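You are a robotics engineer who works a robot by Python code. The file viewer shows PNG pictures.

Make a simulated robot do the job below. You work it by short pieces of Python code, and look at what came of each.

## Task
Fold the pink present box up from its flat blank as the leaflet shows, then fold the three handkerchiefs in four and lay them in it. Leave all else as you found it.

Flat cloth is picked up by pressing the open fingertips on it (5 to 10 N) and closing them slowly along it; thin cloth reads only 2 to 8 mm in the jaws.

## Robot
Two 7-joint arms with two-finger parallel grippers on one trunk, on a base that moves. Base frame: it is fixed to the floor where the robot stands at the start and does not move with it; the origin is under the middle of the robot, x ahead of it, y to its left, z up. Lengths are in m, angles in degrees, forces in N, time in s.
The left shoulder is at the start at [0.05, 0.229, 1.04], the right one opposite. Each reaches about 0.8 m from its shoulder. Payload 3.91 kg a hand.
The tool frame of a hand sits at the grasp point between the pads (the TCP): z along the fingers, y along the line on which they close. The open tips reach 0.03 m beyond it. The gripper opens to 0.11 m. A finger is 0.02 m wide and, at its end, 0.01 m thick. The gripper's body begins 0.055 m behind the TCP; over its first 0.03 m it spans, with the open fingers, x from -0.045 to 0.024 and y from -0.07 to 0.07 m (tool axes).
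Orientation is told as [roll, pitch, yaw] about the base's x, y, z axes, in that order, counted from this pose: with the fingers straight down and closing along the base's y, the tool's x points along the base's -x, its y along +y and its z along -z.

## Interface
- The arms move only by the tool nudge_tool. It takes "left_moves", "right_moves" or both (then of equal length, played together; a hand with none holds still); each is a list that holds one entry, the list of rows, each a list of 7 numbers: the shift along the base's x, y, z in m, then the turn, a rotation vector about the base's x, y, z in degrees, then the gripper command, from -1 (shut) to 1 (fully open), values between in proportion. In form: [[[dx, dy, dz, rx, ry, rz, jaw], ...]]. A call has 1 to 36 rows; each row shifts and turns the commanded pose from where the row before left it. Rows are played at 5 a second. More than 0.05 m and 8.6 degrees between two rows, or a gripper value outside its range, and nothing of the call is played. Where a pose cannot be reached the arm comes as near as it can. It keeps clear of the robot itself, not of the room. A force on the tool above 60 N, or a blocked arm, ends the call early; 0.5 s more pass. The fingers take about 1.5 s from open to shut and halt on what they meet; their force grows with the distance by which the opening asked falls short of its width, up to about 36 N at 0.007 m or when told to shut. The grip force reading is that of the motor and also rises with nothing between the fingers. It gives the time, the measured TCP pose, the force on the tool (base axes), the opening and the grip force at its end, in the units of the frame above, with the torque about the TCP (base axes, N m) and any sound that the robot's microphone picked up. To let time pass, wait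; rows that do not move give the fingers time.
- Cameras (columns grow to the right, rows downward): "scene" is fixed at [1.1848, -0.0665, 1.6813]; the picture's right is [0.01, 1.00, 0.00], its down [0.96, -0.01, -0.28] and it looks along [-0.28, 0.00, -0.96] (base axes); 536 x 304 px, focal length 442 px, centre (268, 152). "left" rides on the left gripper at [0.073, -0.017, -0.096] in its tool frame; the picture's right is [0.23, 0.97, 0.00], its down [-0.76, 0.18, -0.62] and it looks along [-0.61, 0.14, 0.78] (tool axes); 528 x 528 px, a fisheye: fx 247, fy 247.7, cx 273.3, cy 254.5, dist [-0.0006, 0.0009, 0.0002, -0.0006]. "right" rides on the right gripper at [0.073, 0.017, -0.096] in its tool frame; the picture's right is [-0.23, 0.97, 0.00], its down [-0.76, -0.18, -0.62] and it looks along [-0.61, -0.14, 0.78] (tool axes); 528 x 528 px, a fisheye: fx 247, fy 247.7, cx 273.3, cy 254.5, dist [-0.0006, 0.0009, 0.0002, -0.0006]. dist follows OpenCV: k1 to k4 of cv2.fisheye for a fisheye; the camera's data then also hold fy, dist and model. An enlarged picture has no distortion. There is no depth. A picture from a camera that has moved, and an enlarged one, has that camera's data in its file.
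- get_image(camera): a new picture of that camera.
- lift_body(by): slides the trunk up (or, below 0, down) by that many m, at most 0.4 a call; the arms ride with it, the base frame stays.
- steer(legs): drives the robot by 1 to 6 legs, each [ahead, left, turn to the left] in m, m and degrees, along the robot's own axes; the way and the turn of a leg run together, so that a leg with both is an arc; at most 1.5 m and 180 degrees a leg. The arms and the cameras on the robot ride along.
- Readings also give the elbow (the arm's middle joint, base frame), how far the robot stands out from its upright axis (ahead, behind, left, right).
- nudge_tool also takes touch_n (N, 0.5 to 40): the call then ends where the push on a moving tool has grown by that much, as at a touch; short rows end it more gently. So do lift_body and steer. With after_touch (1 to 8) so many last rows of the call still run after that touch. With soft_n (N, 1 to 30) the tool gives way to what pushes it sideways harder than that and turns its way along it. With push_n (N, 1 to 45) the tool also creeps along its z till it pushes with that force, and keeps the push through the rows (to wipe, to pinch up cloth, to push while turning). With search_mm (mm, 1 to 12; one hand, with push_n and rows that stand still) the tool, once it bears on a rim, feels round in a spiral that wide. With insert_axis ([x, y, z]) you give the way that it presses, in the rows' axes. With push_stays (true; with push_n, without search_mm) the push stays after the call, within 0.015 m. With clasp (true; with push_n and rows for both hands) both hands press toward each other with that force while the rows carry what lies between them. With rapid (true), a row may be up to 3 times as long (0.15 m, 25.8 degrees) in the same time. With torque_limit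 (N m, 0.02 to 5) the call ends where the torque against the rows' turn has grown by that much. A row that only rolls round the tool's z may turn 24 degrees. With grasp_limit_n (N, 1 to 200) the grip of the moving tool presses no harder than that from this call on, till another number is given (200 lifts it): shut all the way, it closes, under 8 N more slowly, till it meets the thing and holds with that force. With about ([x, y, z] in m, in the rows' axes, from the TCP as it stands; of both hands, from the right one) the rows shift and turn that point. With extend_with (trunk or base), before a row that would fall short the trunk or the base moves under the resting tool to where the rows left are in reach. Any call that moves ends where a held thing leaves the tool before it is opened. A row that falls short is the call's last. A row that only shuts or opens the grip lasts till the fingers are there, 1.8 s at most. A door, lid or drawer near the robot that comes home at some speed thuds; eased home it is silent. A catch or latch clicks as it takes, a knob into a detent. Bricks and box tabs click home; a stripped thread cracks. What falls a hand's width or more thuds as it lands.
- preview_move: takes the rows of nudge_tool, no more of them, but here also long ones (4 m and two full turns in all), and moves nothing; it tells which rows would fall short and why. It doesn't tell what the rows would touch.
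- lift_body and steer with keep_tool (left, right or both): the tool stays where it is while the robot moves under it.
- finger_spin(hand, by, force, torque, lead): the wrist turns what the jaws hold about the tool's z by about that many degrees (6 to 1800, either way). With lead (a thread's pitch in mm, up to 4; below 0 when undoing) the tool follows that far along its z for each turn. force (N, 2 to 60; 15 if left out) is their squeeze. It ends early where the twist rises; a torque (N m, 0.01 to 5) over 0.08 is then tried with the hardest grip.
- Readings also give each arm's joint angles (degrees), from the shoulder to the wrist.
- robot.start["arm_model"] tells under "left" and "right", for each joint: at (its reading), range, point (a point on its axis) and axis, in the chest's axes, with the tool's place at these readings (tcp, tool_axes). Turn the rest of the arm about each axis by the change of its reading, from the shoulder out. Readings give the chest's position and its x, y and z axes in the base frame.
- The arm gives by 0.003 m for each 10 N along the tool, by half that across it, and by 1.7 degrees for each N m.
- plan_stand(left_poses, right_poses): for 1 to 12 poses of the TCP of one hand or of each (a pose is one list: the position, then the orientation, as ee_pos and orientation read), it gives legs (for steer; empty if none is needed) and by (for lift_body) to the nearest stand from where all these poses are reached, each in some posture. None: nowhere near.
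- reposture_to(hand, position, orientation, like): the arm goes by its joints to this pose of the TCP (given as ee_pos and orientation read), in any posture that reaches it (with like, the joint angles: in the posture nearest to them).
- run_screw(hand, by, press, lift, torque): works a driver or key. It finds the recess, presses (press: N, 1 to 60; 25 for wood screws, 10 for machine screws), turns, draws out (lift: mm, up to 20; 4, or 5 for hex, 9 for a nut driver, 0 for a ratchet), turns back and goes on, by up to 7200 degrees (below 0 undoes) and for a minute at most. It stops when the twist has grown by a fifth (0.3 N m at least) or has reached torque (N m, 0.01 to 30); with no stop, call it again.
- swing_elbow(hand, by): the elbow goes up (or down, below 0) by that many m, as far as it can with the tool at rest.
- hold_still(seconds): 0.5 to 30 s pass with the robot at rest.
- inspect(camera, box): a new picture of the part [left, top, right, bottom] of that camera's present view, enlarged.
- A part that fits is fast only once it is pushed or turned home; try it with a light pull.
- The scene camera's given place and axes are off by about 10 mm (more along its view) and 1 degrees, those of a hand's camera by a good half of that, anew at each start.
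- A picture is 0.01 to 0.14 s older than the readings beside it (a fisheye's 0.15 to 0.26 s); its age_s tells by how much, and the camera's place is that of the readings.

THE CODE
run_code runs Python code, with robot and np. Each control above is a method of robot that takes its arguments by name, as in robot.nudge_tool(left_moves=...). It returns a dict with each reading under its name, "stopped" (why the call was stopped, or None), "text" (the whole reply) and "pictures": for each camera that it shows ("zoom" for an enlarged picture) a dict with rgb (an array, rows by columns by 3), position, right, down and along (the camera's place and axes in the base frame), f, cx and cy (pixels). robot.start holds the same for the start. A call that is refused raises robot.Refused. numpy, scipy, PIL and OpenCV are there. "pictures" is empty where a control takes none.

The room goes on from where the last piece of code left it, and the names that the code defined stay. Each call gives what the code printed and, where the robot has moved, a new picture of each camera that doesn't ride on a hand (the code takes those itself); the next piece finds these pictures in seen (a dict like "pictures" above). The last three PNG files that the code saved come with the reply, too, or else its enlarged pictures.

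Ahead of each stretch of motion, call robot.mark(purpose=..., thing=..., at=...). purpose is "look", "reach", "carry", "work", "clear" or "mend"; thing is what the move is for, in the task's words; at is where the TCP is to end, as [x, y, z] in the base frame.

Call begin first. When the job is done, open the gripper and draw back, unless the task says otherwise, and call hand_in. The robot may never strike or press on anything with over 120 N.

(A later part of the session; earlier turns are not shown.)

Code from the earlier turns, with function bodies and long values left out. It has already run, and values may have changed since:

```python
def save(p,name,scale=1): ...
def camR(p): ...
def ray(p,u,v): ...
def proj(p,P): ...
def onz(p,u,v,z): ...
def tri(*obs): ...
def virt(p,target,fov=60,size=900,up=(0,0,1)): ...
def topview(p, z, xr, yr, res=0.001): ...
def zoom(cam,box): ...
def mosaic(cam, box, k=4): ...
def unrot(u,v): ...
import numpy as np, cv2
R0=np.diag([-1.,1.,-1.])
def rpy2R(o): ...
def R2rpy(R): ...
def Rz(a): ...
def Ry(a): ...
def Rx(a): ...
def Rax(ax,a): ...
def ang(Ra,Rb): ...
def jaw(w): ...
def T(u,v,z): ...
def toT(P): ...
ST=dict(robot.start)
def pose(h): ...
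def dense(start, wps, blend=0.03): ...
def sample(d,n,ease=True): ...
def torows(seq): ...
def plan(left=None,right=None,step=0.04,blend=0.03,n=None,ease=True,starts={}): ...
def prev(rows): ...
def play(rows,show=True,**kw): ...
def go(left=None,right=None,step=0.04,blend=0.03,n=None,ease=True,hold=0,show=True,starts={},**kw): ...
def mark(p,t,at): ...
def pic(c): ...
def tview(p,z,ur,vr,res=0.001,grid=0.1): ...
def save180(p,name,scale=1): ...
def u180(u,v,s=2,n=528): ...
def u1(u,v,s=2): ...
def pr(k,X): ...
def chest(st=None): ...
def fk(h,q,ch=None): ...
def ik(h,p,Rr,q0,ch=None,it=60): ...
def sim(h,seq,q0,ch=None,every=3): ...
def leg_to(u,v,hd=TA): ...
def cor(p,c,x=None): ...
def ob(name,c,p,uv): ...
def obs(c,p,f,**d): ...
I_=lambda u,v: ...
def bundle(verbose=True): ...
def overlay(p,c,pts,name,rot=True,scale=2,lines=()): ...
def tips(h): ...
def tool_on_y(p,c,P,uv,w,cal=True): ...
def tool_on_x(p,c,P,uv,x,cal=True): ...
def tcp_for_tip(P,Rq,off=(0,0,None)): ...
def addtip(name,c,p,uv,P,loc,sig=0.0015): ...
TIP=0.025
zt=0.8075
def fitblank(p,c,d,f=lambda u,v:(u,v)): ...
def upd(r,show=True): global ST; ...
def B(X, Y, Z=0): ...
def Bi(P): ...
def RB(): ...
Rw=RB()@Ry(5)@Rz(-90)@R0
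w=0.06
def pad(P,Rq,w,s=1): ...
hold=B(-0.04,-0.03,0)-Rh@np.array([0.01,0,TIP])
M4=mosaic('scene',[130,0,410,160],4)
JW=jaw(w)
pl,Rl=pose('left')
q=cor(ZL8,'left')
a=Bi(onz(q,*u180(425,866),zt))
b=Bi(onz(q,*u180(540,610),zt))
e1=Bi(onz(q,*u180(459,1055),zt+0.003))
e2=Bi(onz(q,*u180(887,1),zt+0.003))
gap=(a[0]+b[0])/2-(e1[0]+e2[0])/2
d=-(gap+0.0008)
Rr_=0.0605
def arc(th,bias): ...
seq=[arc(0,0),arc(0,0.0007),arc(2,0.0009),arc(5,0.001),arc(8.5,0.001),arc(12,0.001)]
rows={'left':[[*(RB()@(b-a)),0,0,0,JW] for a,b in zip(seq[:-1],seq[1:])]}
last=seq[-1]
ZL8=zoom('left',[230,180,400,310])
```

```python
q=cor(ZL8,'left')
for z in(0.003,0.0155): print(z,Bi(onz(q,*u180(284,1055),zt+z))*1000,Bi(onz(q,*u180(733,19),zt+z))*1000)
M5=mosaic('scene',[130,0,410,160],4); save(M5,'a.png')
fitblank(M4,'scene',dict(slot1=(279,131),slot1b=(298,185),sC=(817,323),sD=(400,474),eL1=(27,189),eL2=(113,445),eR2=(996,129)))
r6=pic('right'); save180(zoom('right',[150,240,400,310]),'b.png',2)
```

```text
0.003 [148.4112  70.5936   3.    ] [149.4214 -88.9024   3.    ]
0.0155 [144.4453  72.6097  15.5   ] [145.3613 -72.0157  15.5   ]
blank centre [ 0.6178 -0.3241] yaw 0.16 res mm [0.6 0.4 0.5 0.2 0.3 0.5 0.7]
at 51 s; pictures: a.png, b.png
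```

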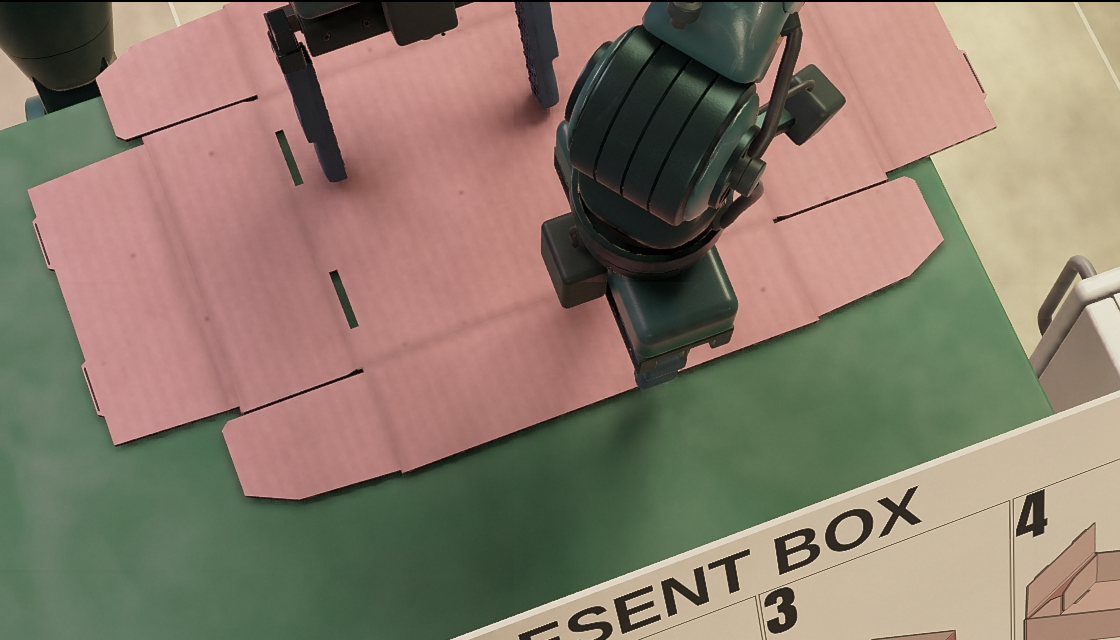

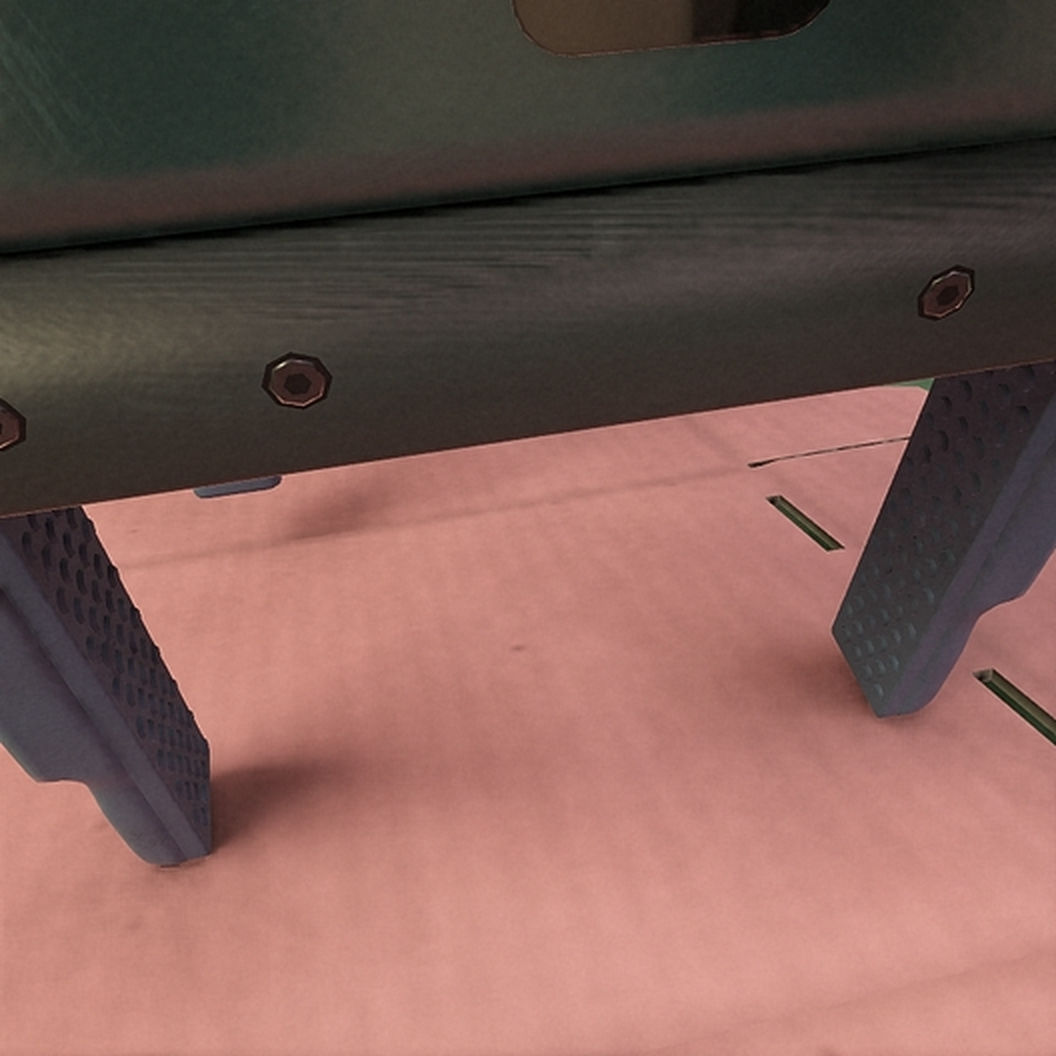

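```python
mark('mend','pink box: far long wall',pl)
pl,Rl=pose('left')
back=-last+np.array([0.003,0,0])
mv=lambda v,j=JW,rot=(0,0,0):[*(RB()@np.array(v,float)),*(RB()@np.array(rot,float)),j]
rows={'left':[mv([back[0],0,back[2]*0.35],rot=(0,-1,0)),mv([0,0,back[2]*0.45]),mv([0,0,back[2]*0.2-0.0014]),mv([0,0,0]),mv([0,0,0])],
      'right':[mv([0,0,-0.001],1),mv([0,0,-0.001],1),mv([0,0,0],1),mv([0,0,0],1),mv([0,0,0],1)]}
r=play(rows)
pl,Rl=pose('left'); print('pad edge',Bi(pl+Rl@np.array([0,ST['left_width']/2,TIP]))*1000)
ZL8=zoom('left',[190,200,370,320]); save180(ZL8,'a.png',2)
```

```text
t 52.3 stopped: None
  left T [ 0.7414 -0.305   0.8343] ori [-4.2, 0.3, -69.7] F [-2.1 -0.1  2.4] M [-0.05  0.01 -0.03] w 0.0591 g 0.0 q [  77   17 -117   68   94  -60  -39]
  right T [ 0.5788 -0.3535  0.8375] ori [0.7, -22.5, 20.1] F [-1.5 -1.2 16.6] M [-0.01 -0.02  0.02] w 0.1097 g 0.1 q [  74   -5 -124   96 -135   71  -58]
pad edge [149.8311  18.9782  -0.2967]
at 52 s; pictures: scene, a.png
```

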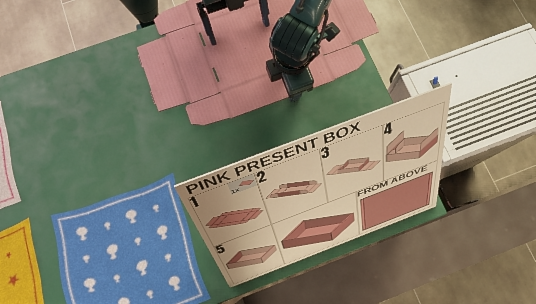

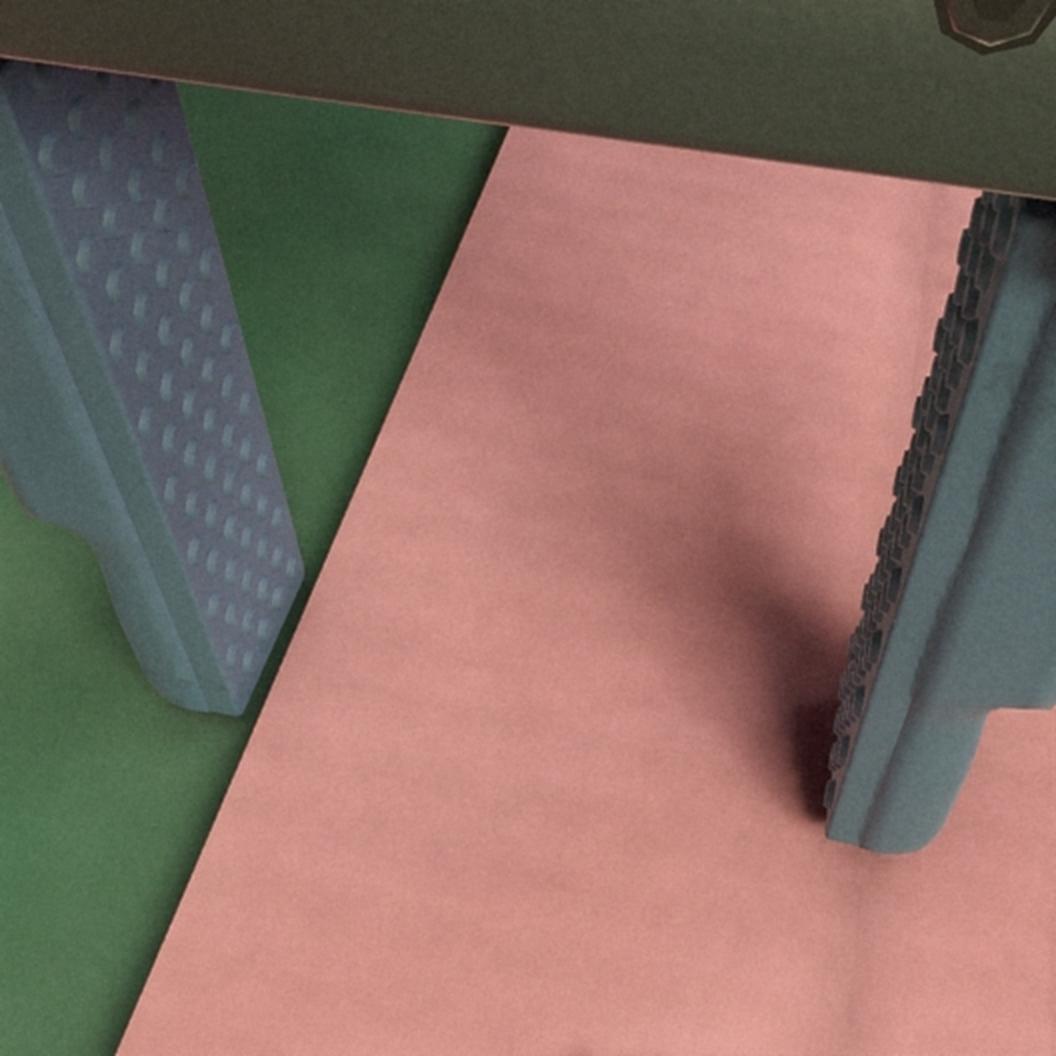

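```python
r=play({'left':[mv([-0.003,0,0]),mv([-0.002,0,0]),mv([-0.001,0,0])]})
pl,Rl=pose('left'); print('pad edge',Bi(pl+Rl@np.array([0,ST['left_width']/2,TIP]))*1000)
ZL8=zoom('left',[270,220,370,300]); save180(ZL8,'a.png',2)
```

```text
t 53.4 stopped: None
  left T [ 0.7383 -0.304   0.8344] ori [-3.6, 0.3, -69.6] F [ 5.9 -0.6 -0.4] M [-0.05 -0.15  0.02] w 0.0603 g 2.9 q [  78   18 -117   70   92  -59  -37]
  right T [ 0.5786 -0.3534  0.8376] ori [0.7, -22.4, 20.1] F [-2.7 -1.9 17.4] M [-0.03 -0.01  0.01] w 0.1097 g 0.0 q [  74   -5 -124   96 -134   71  -58]
pad edge [147.5479  19.9851   0.0566]
at 53 s; pictures: scene, a.png
```

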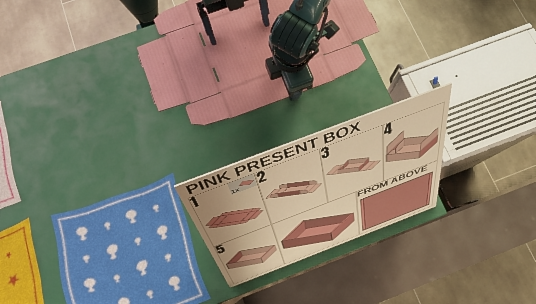

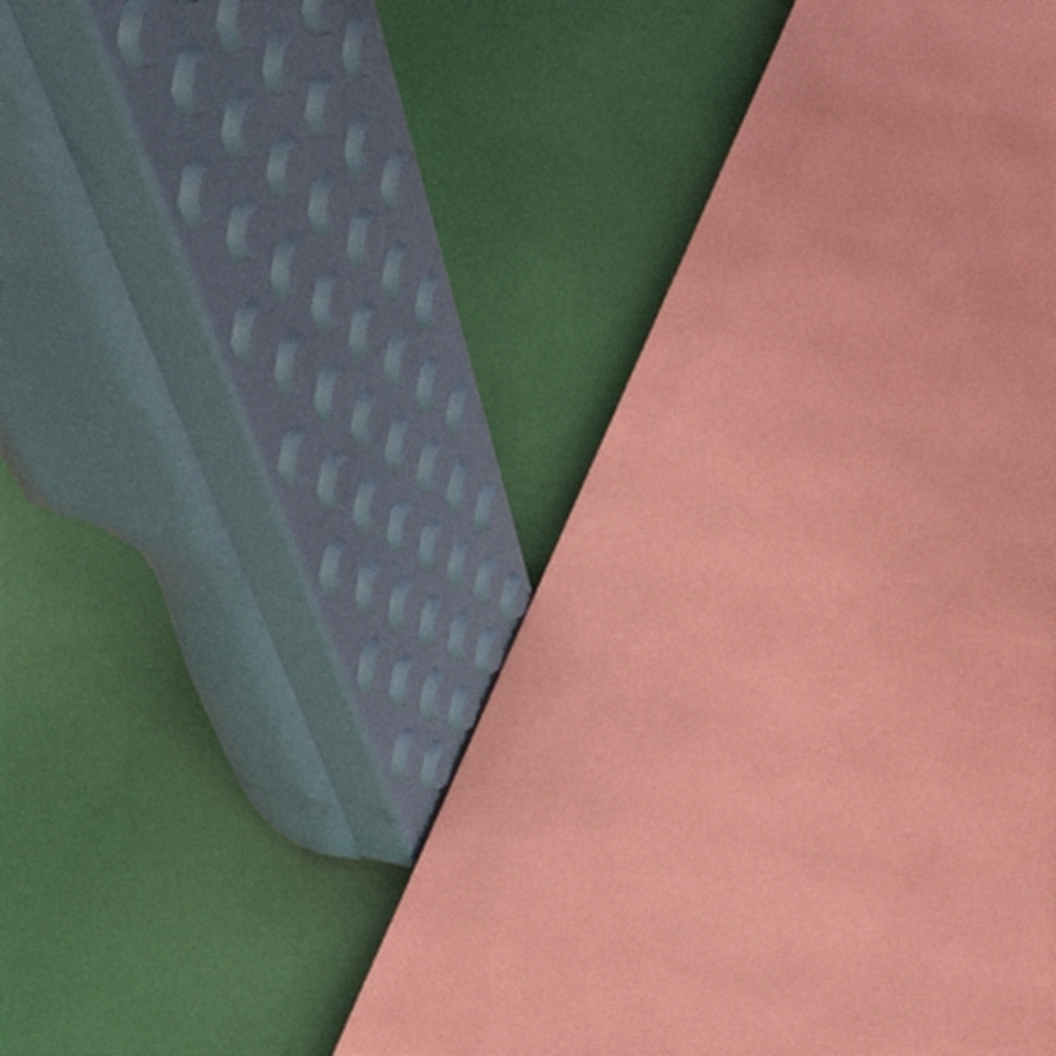

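```python
seq=[arc(0,0),arc(-0.6,0.0025),arc(2,0.0035),arc(10,0.004),arc(20,0.0045),arc(30,0.005)]
rows={'left':[mv(b-a) for a,b in zip(seq[:-1],seq[1:])]}
mark('work','pink box: far long wall',pl+RB()@seq[-1])
r=play(rows); last=seq[-1]
pl,Rl=pose('left'); print('pad edge',Bi(pl+Rl@np.array([0,ST['left_width']/2,TIP]))*1000)
ZL8=zoom('left',[190,180,400,320]); save180(ZL8,'a.png',2); PL8=pose('left')
```

```text
t 55.4 stopped: None
  left T [ 0.7235 -0.3048  0.8633] ori [-4.1, 0.3, -69.6] F [-0.1  0.1 -0.1] M [-0.02 -0.    0.  ] w 0.0593 g 0.1 q [  82   21 -118   78   93  -61  -33]
  right T [ 0.577  -0.353   0.8375] ori [0.7, -22.2, 20.3] F [-3.9 -0.9 16.9] M [-0.01  0.05  0.11] w 0.1097 g 0.1 q [  74   -5 -124   97 -134   71  -58]
pad edge [132.0112  19.1773  28.7445]
at 55 s; pictures: scene, a.png
```

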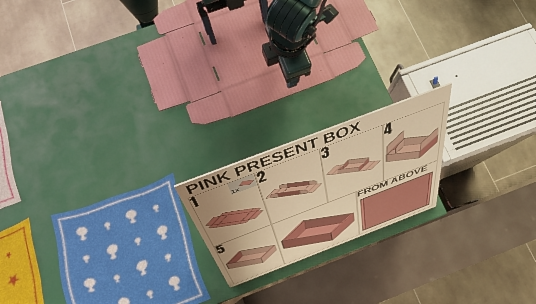

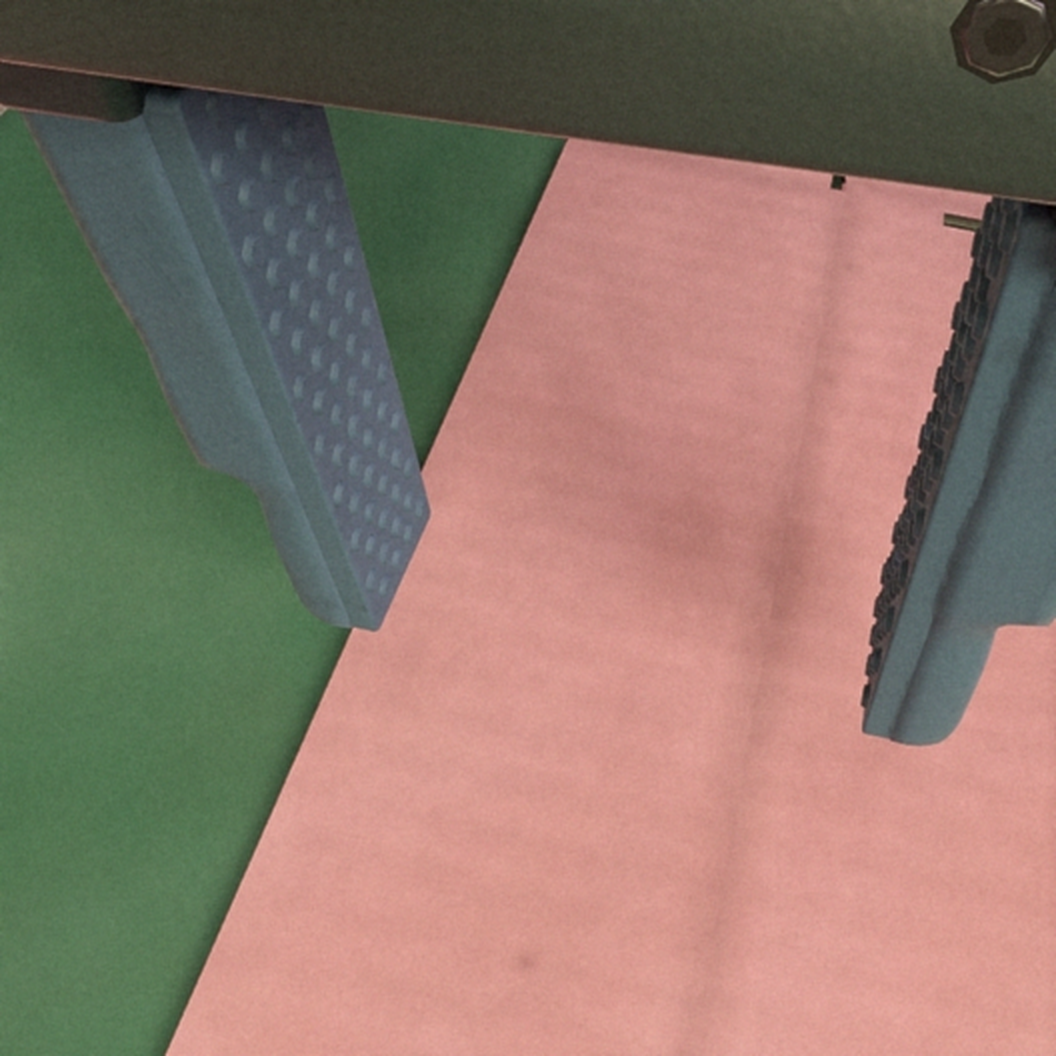

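```python
q=cor(ZL8,'left')
for z in(0.003,0.008): print(z,Bi(onz(q,*u180(166,1055),zt+z))*1000,Bi(onz(q,*u180(567,139),zt+z))*1000)
print('crease',Bi(onz(q,*u180(690,1050),zt+.003))*1000,Bi(onz(q,*u180(838,188),zt+.003))*1000)
M6=mosaic('scene',[130,0,410,160],4); save(M6,'a.png')
```

```text
0.003 [144.9022  77.2634   3.    ] [ 148.0568 -108.5622    3.    ]
0.008 [143.1129  77.7326   8.    ] [ 146.1619 -101.8707    8.    ]
crease [84.2074 61.6683  3.    ] [  88.5715 -110.1071    3.    ]
at 55 s; pictures: a.png
```

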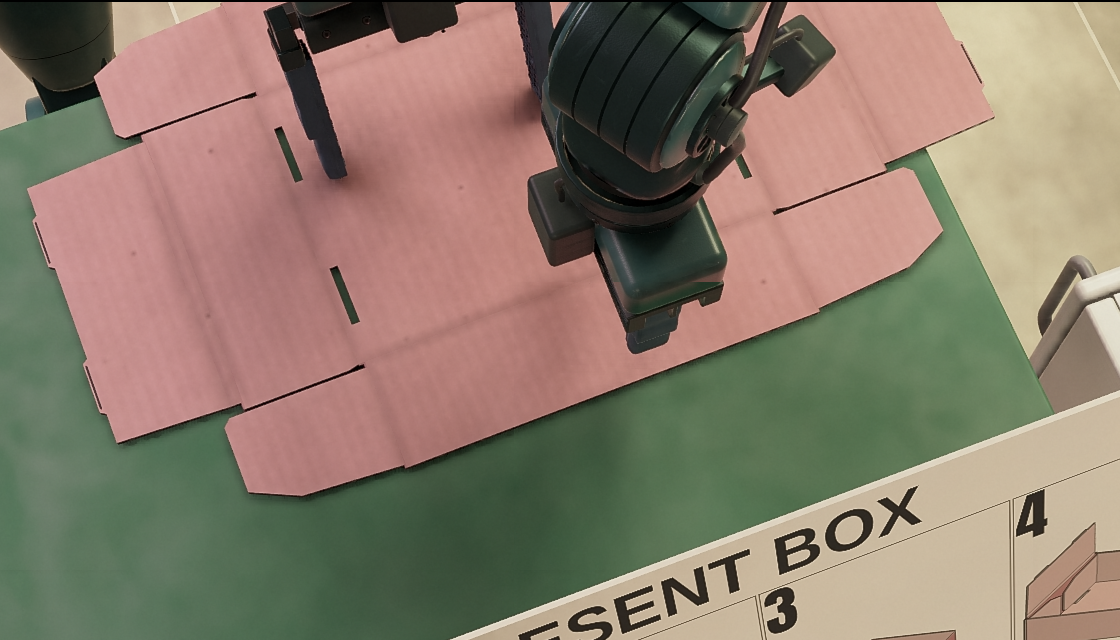

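```python
c0,yw=fitblank(M6,'scene',dict(slot1=(279,127),slot1b=(298,181),sC=(819,313),sD=(405,468),eL1=(27,188),eL2=(118,443),eR2=(994,118)))
def farcorner(P,Rq): return np.asarray(P)-Rq@np.array([-0.01,0,TIP])
for phi in(20,30,40):
    Rq=RB()@Ry(-phi)@R0
    E=B(-0.146,0,0); tgt=farcorner(E+0.018*Rq[:,2],Rq)
    out=tgt+RB()@np.array([-0.03,0,0])
    rows,_=plan(right=[(pose('right')[0]+np.array([0,0,0.02]),None,1),(out+np.array([0,0,0.045]),Rq,1),(out,Rq,1),(tgt,Rq,1)])
    print(phi,toT(tgt),prev(rows))
print(robot.plan_stand(right_poses=[[*out,*R2rpy(Rq)]],left_poses=[[*B(0.13,0.02,0.04),*R2rpy(Rw)]])['text'])
```

```text
blank centre [ 0.6143 -0.3227] yaw 0.87 res mm [0.7 0.6 0.5 0.2 0.6 0.8 0.1]
20 [ 0.4566 -0.3251  0.8107] right hand would fall short: row 5, 6 (row 5: the arm would meet the robot's body; short by 0.029 m and 0.0 degrees; no clear posture reaches the last pose from here; it does with the base -0.071 m ahead and 0.071 to the left; it does with the tool turned by [-26.0, 13.0, -7.0] degrees about the base axes; with extend_with the robot looks for a place from which the rows are in reach)
30 [ 0.4562 -0.3252  0.8086] right hand would fall short: row 5, 6, 7 (row 5: the arm would meet the robot's body; short by 0.035 m and 2.0 degrees; no clear posture reaches the last pose from here; it does with the base -0.071 m ahead and 0.071 to the left; it does with the tool turned by [-11.0, 28.0, 0.0] degrees about the base axes; with extend_with the robot looks for a place from which the rows are in reach)
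40 [ 0.4562 -0.3252  0.8064] right hand would fall short: row 4, 5, 6 (row 4: the arm would meet the robot's body; short by 0.006 m and 1.0 degrees; no clear posture reaches the last pose from here; it does with the base -0.071 m ahead and 0.071 to the left; with extend_with the robot looks for a place from which the rows are in reach)
legs: [[-0.075, 0.225, 0.0], [0.0, 0.0, -60.0]]
by: 0.0
at 55 s; pictures: scene
```

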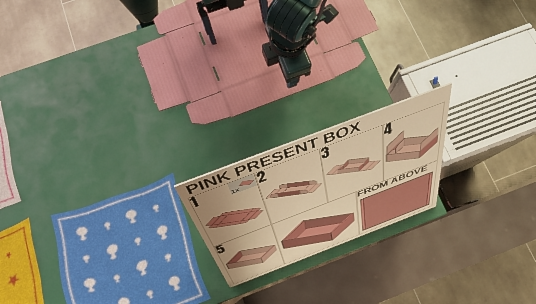

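```python
Rq=RB()@Ry(-30)@R0; E=B(-0.146,-0.01,0); tgt=farcorner(E+0.018*Rq[:,2],Rq); out=tgt+RB()@np.array([-0.025,0,0])
for off in [(-0.06,0.04,0),(-0.08,0.04,0),(-0.08,0.04,-0.06),(-0.10,0.04,-0.06),(-0.08,0.07,-0.06),(-0.10,0.07,-0.1)]:
    o=T(*off)
    rows,_=plan(right=[(pose('right')[0]+np.array([0,0,0.05]),None,1),(out-o+np.array([0,0,0.045]),Rq,1),(out-o,Rq,1),(tgt-o,Rq,1)])
    t1=prev(rows)[:110]
    rows,_=plan(left=[(pad(B(0.16,0.02,0.01),Rw,0.04)-o,Rw,0)])
    print(off,t1,'|',prev(rows)[:100])
```

```text
(-0.06, 0.04, 0) right hand would fall short: row 6 (row 6: the arm would meet the robot's body; short by 0.026 m and 0.0 degre | every row is in reach
(-0.08, 0.04, 0) every row is in reach | left hand would fall short: row 5 (row 5: the arm is stretched; short by 0.007 m and 0.0 degrees; th
(-0.08, 0.04, -0.06) every row is in reach | every row is in reach
(-0.1, 0.04, -0.06) every row is in reach | left hand would fall short: row 6 (row 6: the arm is stretched; short by 0.007 m and 0.0 degrees; th
(-0.08, 0.07, -0.06) every row is in reach | every row is in reach
(-0.1, 0.07, -0.1) every row is in reach | left hand would fall short: row 7 (row 7: the arm is stretched; short by 0.006 m and 0.0 degrees; th
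at 55 s; pictures: scene
```

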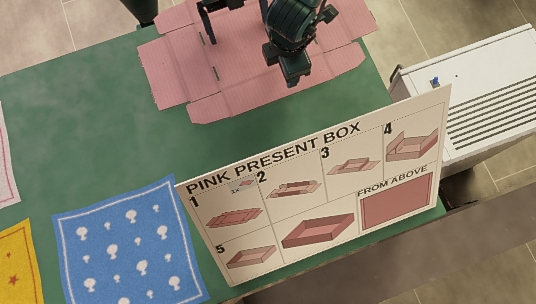

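```python
mark('reach','pink box: near edge of the blank',tgt)
r=play({'right':[mv([0,0,0.012],1),mv([-0.005,0,0.02],1)]},show=False)
r=upd(robot.steer(legs=[[-0.085,0.045,0]],keep_tool='left'))
r=upd(robot.lift_body(by=-0.06,keep_tool='both'))
print(toT([*r['robot x, y, heading'][:2],0]),r['chest position'])
M7=mosaic('scene',[130,0,410,160],4); save(M7,'a.png')
```

```text
t 58.9 stopped: None
  left T [ 0.725  -0.3057  0.8628] ori [-4.2, 0.3, -69.7] F [-0.1  0.  -0.2] M [-0.01 -0.01  0.  ] w 0.0593 g 0.1 q [  76    2 -110   40   99  -69  -52]
  right T [ 0.489  -0.3106  0.8626] ori [0.5, -22.2, 20.0] F [-0.5  0.3 -0.3] M [-0.05 -0.08 -0.02] w 0.1099 g 0.1 q [  77   -5 -122  101 -132   74  -58]
t 60.5 stopped: None
  left T [ 0.7246 -0.3058  0.8636] ori [-4.2, 0.3, -69.7] F [-0.   0.2 -0.1] M [-0.03  0.   -0.01] w 0.0593 g 0.0 q [  83    7 -109   50  100  -73  -48]
  right T [ 0.4886 -0.3107  0.863 ] ori [0.4, -22.2, 20.1] F [-0.4  0.1  0. ] M [-0.03 -0.04  0.  ] w 0.1099 g 0.1 q [  83   -3 -116  108 -126   79  -58]
[ 0.1644 -0.3776  0.    ] [0.2833, -0.2954, 1.2002]
at 61 s; pictures: scene, a.png
```

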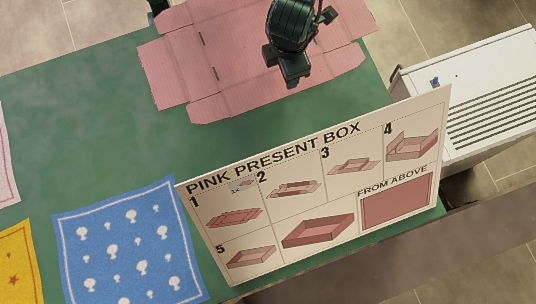

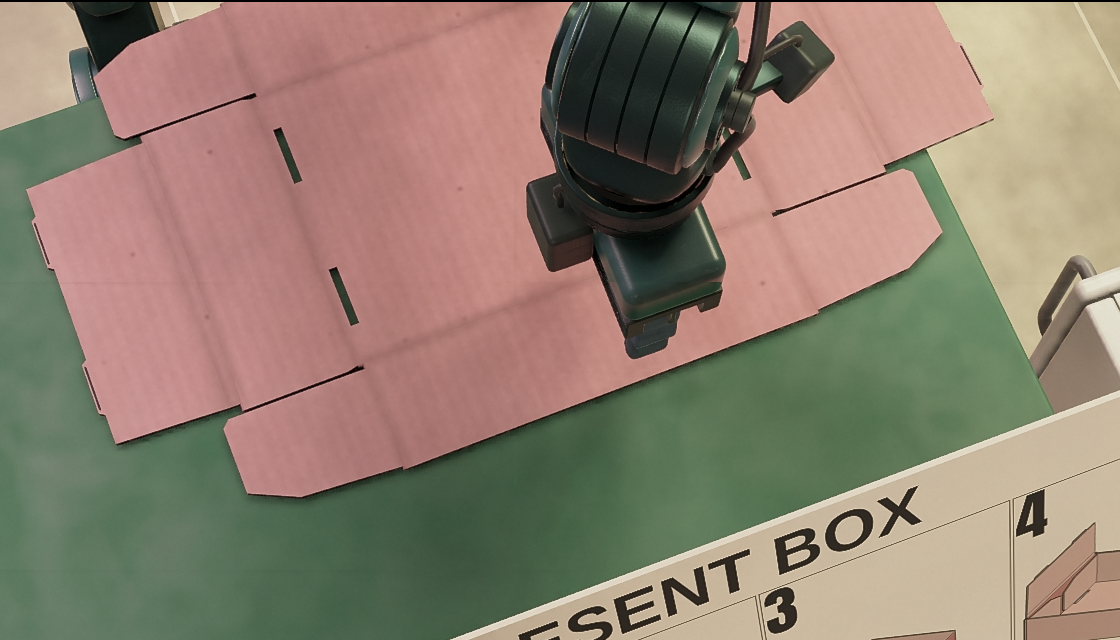

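```python
c0,yw=fitblank(M7,'scene',dict(slot1=(278,128),slot1b=(297,182),sC=(818,314),sD=(403,469),eL1=(26,189),eL2=(117,444),eR2=(993,119)))
Rv=RB()@Rz(-90)@R0
hl=B(0.108,0.0,0.003+TIP)
phi=32; Rq=RB()@Ry(-phi)@R0; E=B(-0.146,-0.005,0); tgt=farcorner(E+0.024*Rq[:,2]+RB()@np.array([-0.003,0,0]),Rq); out=tgt+RB()@np.array([-0.012,0,0.002])
wr=[(out+RB()@np.array([-0.008,0,0.045]),Rq,1),(out,Rq,1),(tgt,Rq,1)]
wl=[(hl+np.array([0,0,0.012]),Rv,-0.8),(hl+np.array([0,0,0.002]),Rv,-1)]
rows,seqs=plan(left=wl,right=wr,step=0.018,blend=0.015); print(len(rows['left']),prev(rows))
for s in seqs['right']: print((Bi(s[0]+s[1]@np.array([-0.01,0,TIP]))*1000).round(0),(Bi(s[0]+s[1]@np.array([0.01,0,TIP]))*1000).round(0))
```

```text
blank centre [ 0.6147 -0.3235] yaw 0.86 res mm [0.7 0.5 0.4 0.4 0.5 0.9 0.2]
9 every row is in reach
[-107.   14.   36.] [-126.   15.   29.]
[-112.   13.   35.] [-130.   13.   27.]
[-122.    8.   33.] [-140.    9.   25.]
[-136.    3.   31.] [-154.    3.   21.]
[-150.   -2.   28.] [-167.   -2.   18.]
[-155.   -5.   18.] [-172.   -5.    8.]
[-152.   -5.    3.] [-169.   -5.   -8.]
[-149.   -5.  -13.] [-166.   -5.  -24.]
[-142.   -5.  -19.] [-159.   -5.  -30.]
[-136.   -5.  -20.] [-153.   -5.  -31.]
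at 61 s; pictures: scene
```

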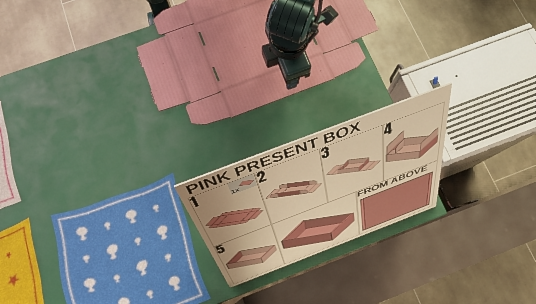

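```python
out=tgt+RB()@np.array([-0.019,0,0.004])
wr=[(out+RB()@np.array([-0.004,0,0.043]),Rq,1),(out,Rq,1),(tgt,Rq,1)]
rows,seqs=plan(left=wl,right=wr,step=0.018,blend=0.015); t=prev(rows); print(t)
if t.startswith('every'):
    mark('reach','pink box: near edge of the blank',tgt)
    r=play(rows)
    mark('work','pink box: hold the far wall down',hl)
    r=play({'left':[mv([0,0,-0.004],-1),mv([0,0,-0.003],-1),mv([0,0,0],-1)]})
    r7=pic('right'); save180(r7,'a.png',2)
    l7=pic('left'); save180(l7,'b.png',2)
```

```text
every row is in reach
t 63.3 stopped: None
  left T [ 0.7212 -0.3219  0.838 ] ori [0.2, -0.1, -68.8] F [ 0.1  0.3 -0.1] M [-0.04  0.    0.  ] w 0.0 g 28.1 q [  81    6 -111   53   96  -67  -42]
  right T [ 0.4567 -0.3309  0.8027] ori [0.4, -32.1, 20.9] F [-0.8  0.1  0.2] M [-0.01 -0.07 -0.01] w 0.1099 g 0.0 q [  76   -8 -129  109 -143   83  -43]
t 64.0 stopped: None
  left T [ 0.7215 -0.3214  0.8346] ori [0.2, -0.1, -68.7] F [-2.1  0.8  5.8] M [0.01 0.03 0.  ] w 0.0 g 28.0 q [  80    6 -110   52   95  -67  -42]
  right T [ 0.4564 -0.3309  0.803 ] ori [0.4, -32.1, 20.9] F [-0.7 -0.1 -0.1] M [ 0.01 -0.08 -0.01] w 0.1099 g 0.0 q [  76   -8 -129  109 -143   83  -43]
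at 64 s; pictures: scene, a.png, b.png
```

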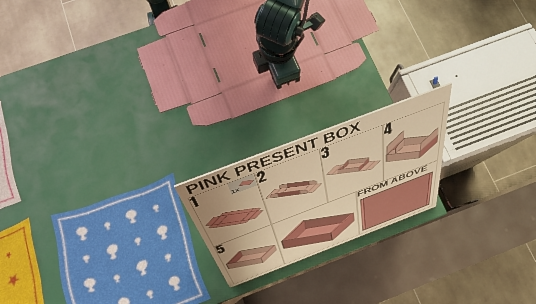

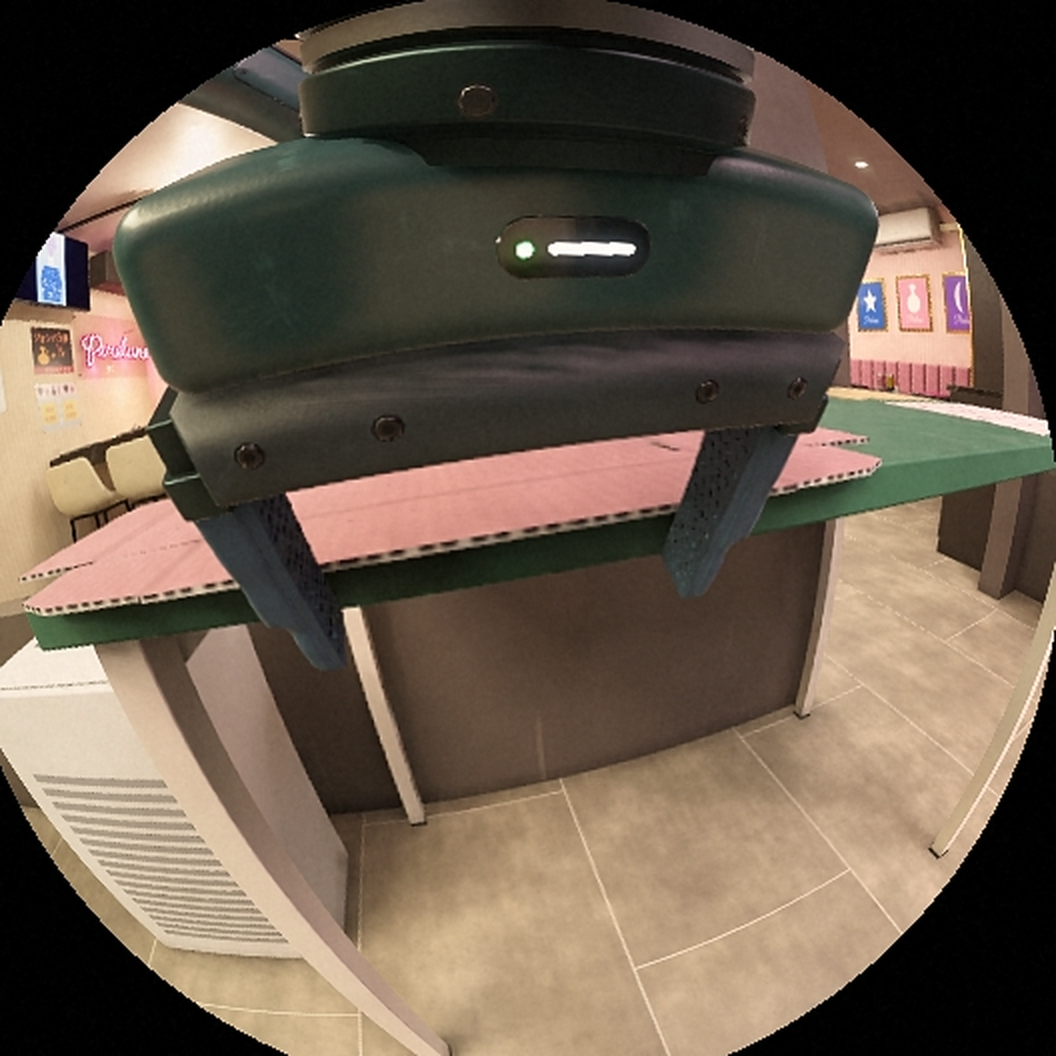

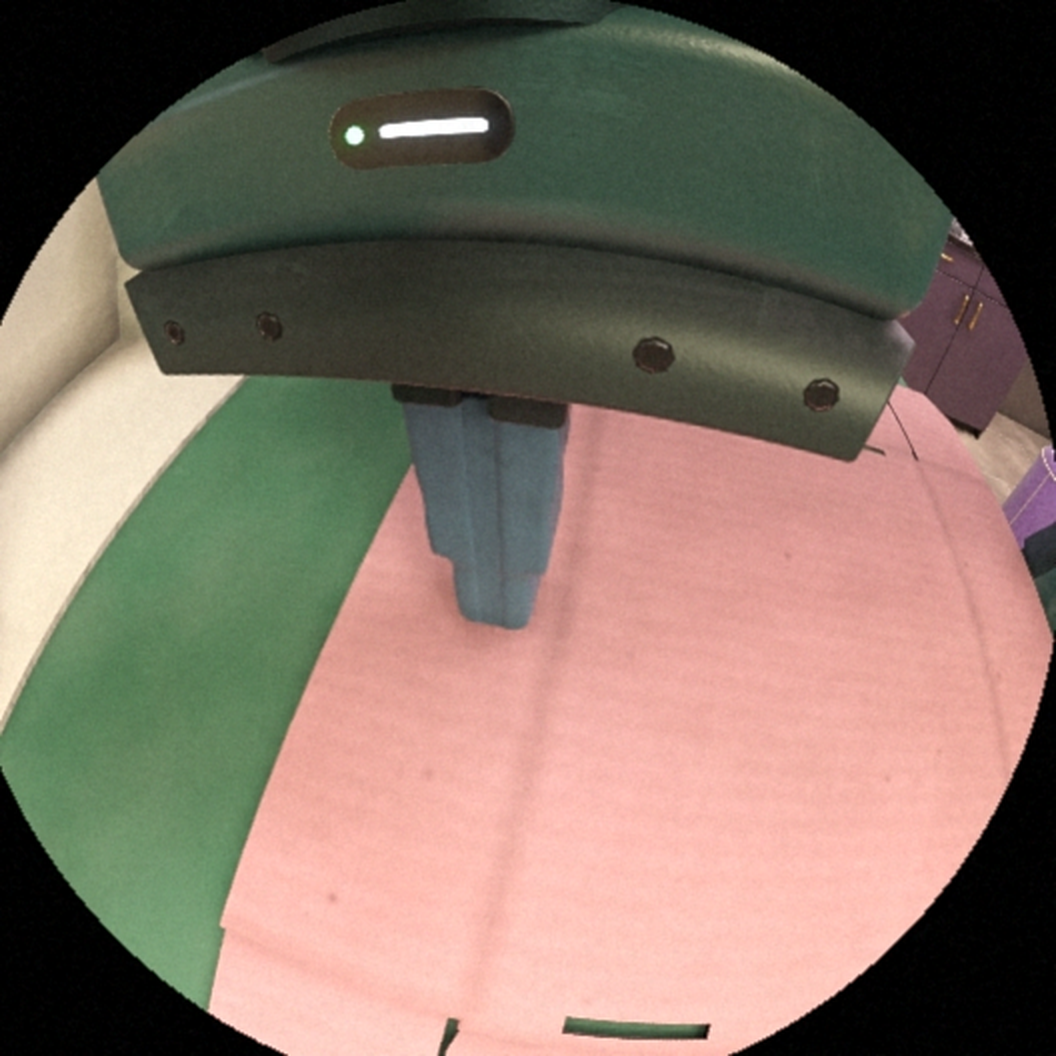

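```python
def edgeA(al): a=np.radians(al); return B(0.0855-0.2315*np.cos(a),-0.005,0.2315*np.sin(a))
def poseA(al,phi,d=0.026): 
    Rq=RB()@Ry(-phi)@R0; return (farcorner(edgeA(al)+d*Rq[:,2],Rq),Rq,1)
wr=[poseA(al,32+al*0.3) for al in (1,4,8,12,17,22)]
rows,_=plan(right=wr,step=0.012,blend=0.005)
n=len(rows['right']); rows['left']=[mv([0,0,-0.002],-1)]*2+[mv([0,0,0],-1)]*(n-2)
mark('work','pink box: break the far crease',wr[-1][0])
r=play(rows)
l7=pic('left'); save180(l7,'b.png',2)
```

```text
t 66.3 stopped: None
  left T [ 0.7233 -0.3217  0.8347] ori [0.6, -0.2, -68.6] F [ 1.5  0.8 12.3] M [ 0.   -0.02  0.02] w 0.0 g 28.1 q [  80    6 -110   52   95  -66  -42]
  right T [ 0.4763 -0.3307  0.887 ] ori [-0.3, -38.1, 21.1] F [-4.5 -0.9 -0.5] M [-0.02 -0.09 -0.11] w 0.1099 g 0.1 q [  87   -7 -122  118 -137   91  -44]
at 66 s; pictures: scene, b.png
```

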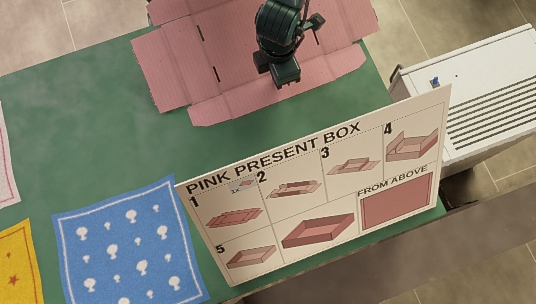

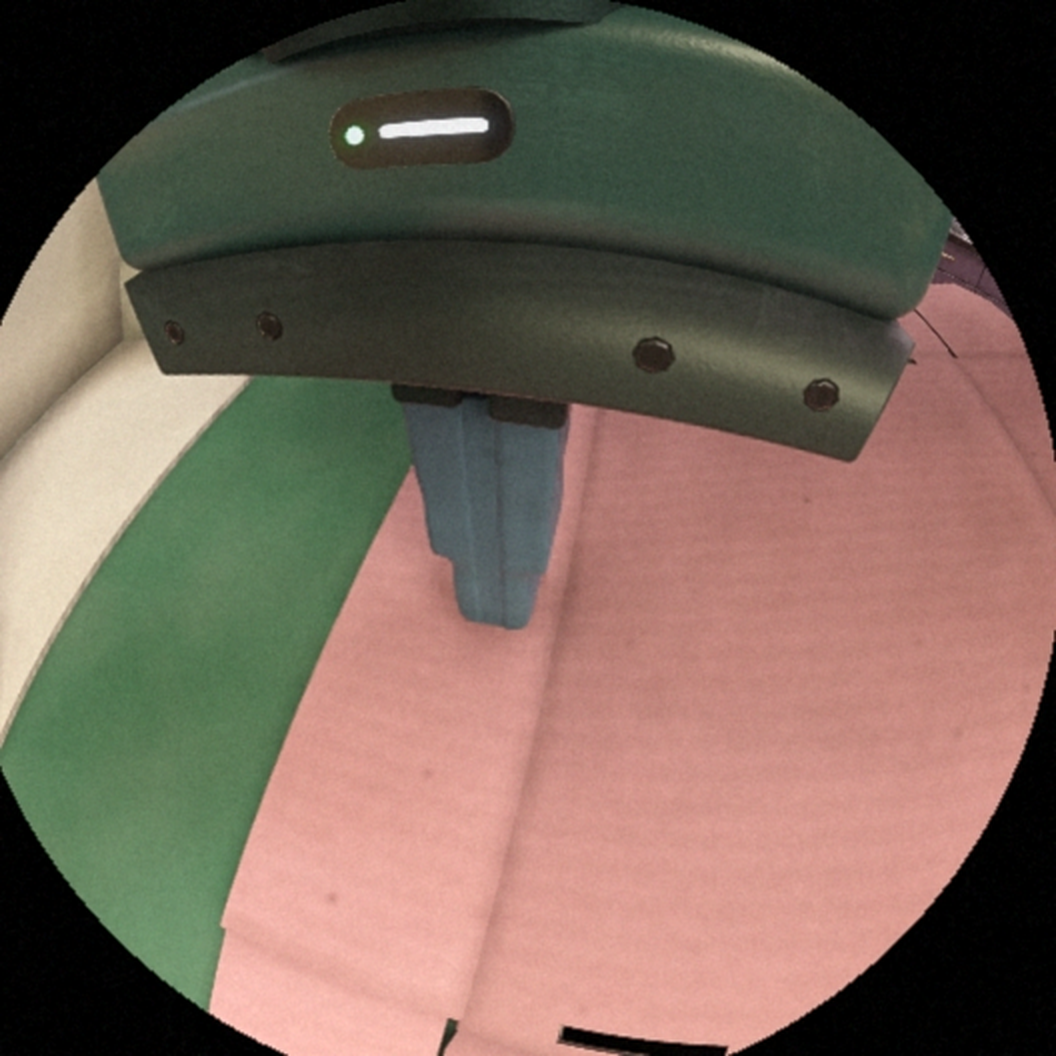

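```python
def poseA(al,phi,d=0.026,out=0.0): 
    Rq=RB()@Ry(-phi)@R0; a=np.radians(al); return (farcorner(edgeA(al)+out*RB()@np.array([-np.cos(a),0,np.sin(a)])+d*Rq[:,2],Rq),Rq,1)
wr=[poseA(al,ph,out=0.001) for al,ph in ((28,38),(35,38),(42,38),(50,38))]
rows,_=plan(right=wr,step=0.015,blend=0.005); print(prev(rows))
mark('work','pink box: break the far crease',wr[-1][0])
r=play(rows)
l7=pic('left'); save180(l7,'b.png',2)
M8=mosaic('scene',[100,0,400,160],4); save(M8,'a.png')
```

```text
every row is in reach
t 68.8 stopped: None
  left T [ 0.7234 -0.3218  0.8347] ori [0.6, -0.1, -68.6] F [ 0.4  1.8 14.4] M [ 0.02  0.   -0.02] w 0.0 g 28.1 q [  80    6 -110   52   95  -67  -42]
  right T [ 0.5456 -0.3292  0.9793] ori [-0.2, -38.2, 21.3] F [-1.9  0.1 -1. ] M [ 0.03 -0.01 -0.05] w 0.1099 g 0.1 q [  98    2 -110  116 -126   86  -60]
at 69 s; pictures: scene, b.png, a.png
```

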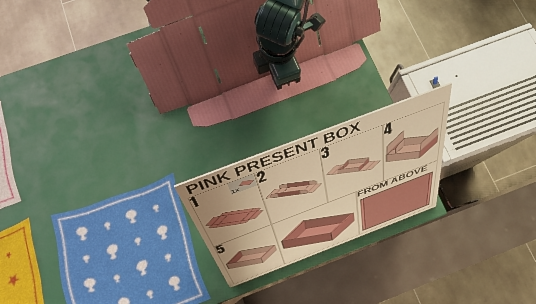

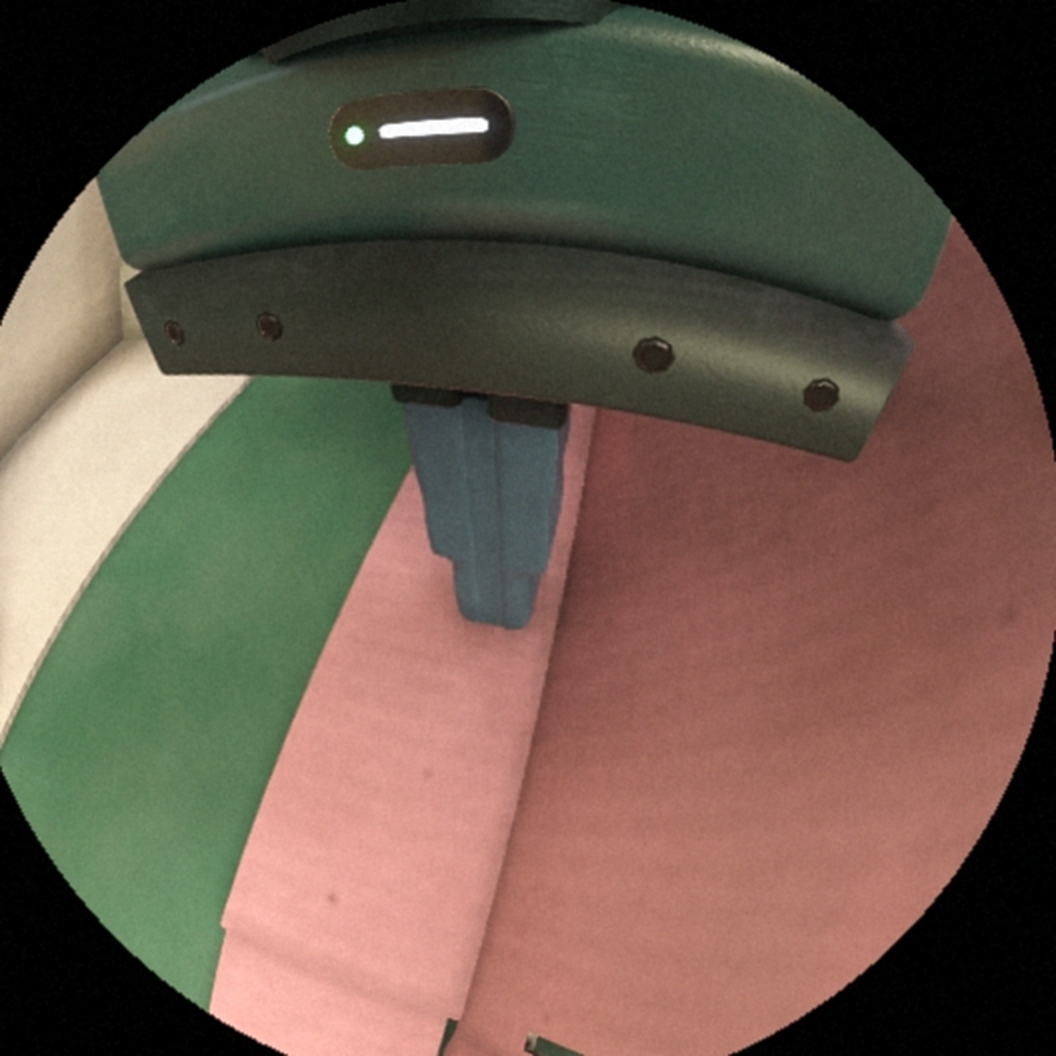

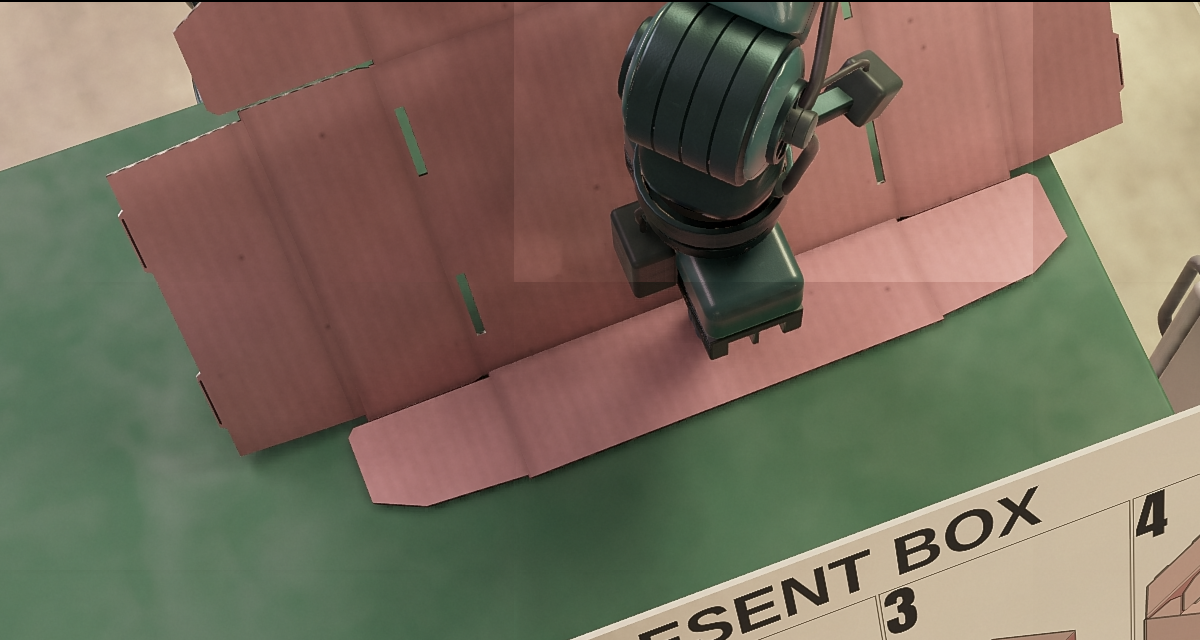

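```python
wr=[poseA(al,ph,out=0.003) for al,ph in ((42,38),(35,38),(28,37),(20,36),(12,35))]
rows,_=plan(right=wr,step=0.025,blend=0.005); print(prev(rows))
mark('work','pink box: lower the floor again',wr[-1][0])
r=play(rows)
l7=pic('left'); save180(l7,'b.png',2)
r7=pic('right'); save180(r7,'c.png',2)
M8=mosaic('scene',[100,0,400,160],4); save(M8,'a.png')
```

```text
every row is in reach
t 71.5 stopped: None
  left T [ 0.7227 -0.3219  0.8345] ori [0.5, -0.1, -68.6] F [-0.8  2.2 14.3] M [0.04 0.05 0.02] w 0.0 g 27.9 q [  80    6 -110   52   95  -67  -42]
  right T [ 0.4639 -0.3314  0.849 ] ori [0.3, -35.3, 21.1] F [-0.6  0.   0.1] M [ 0.   -0.05 -0.01] w 0.1099 g 0.0 q [  82   -8 -125  115 -140   88  -43]
at 72 s; pictures: scene, b.png, c.png, a.png
```

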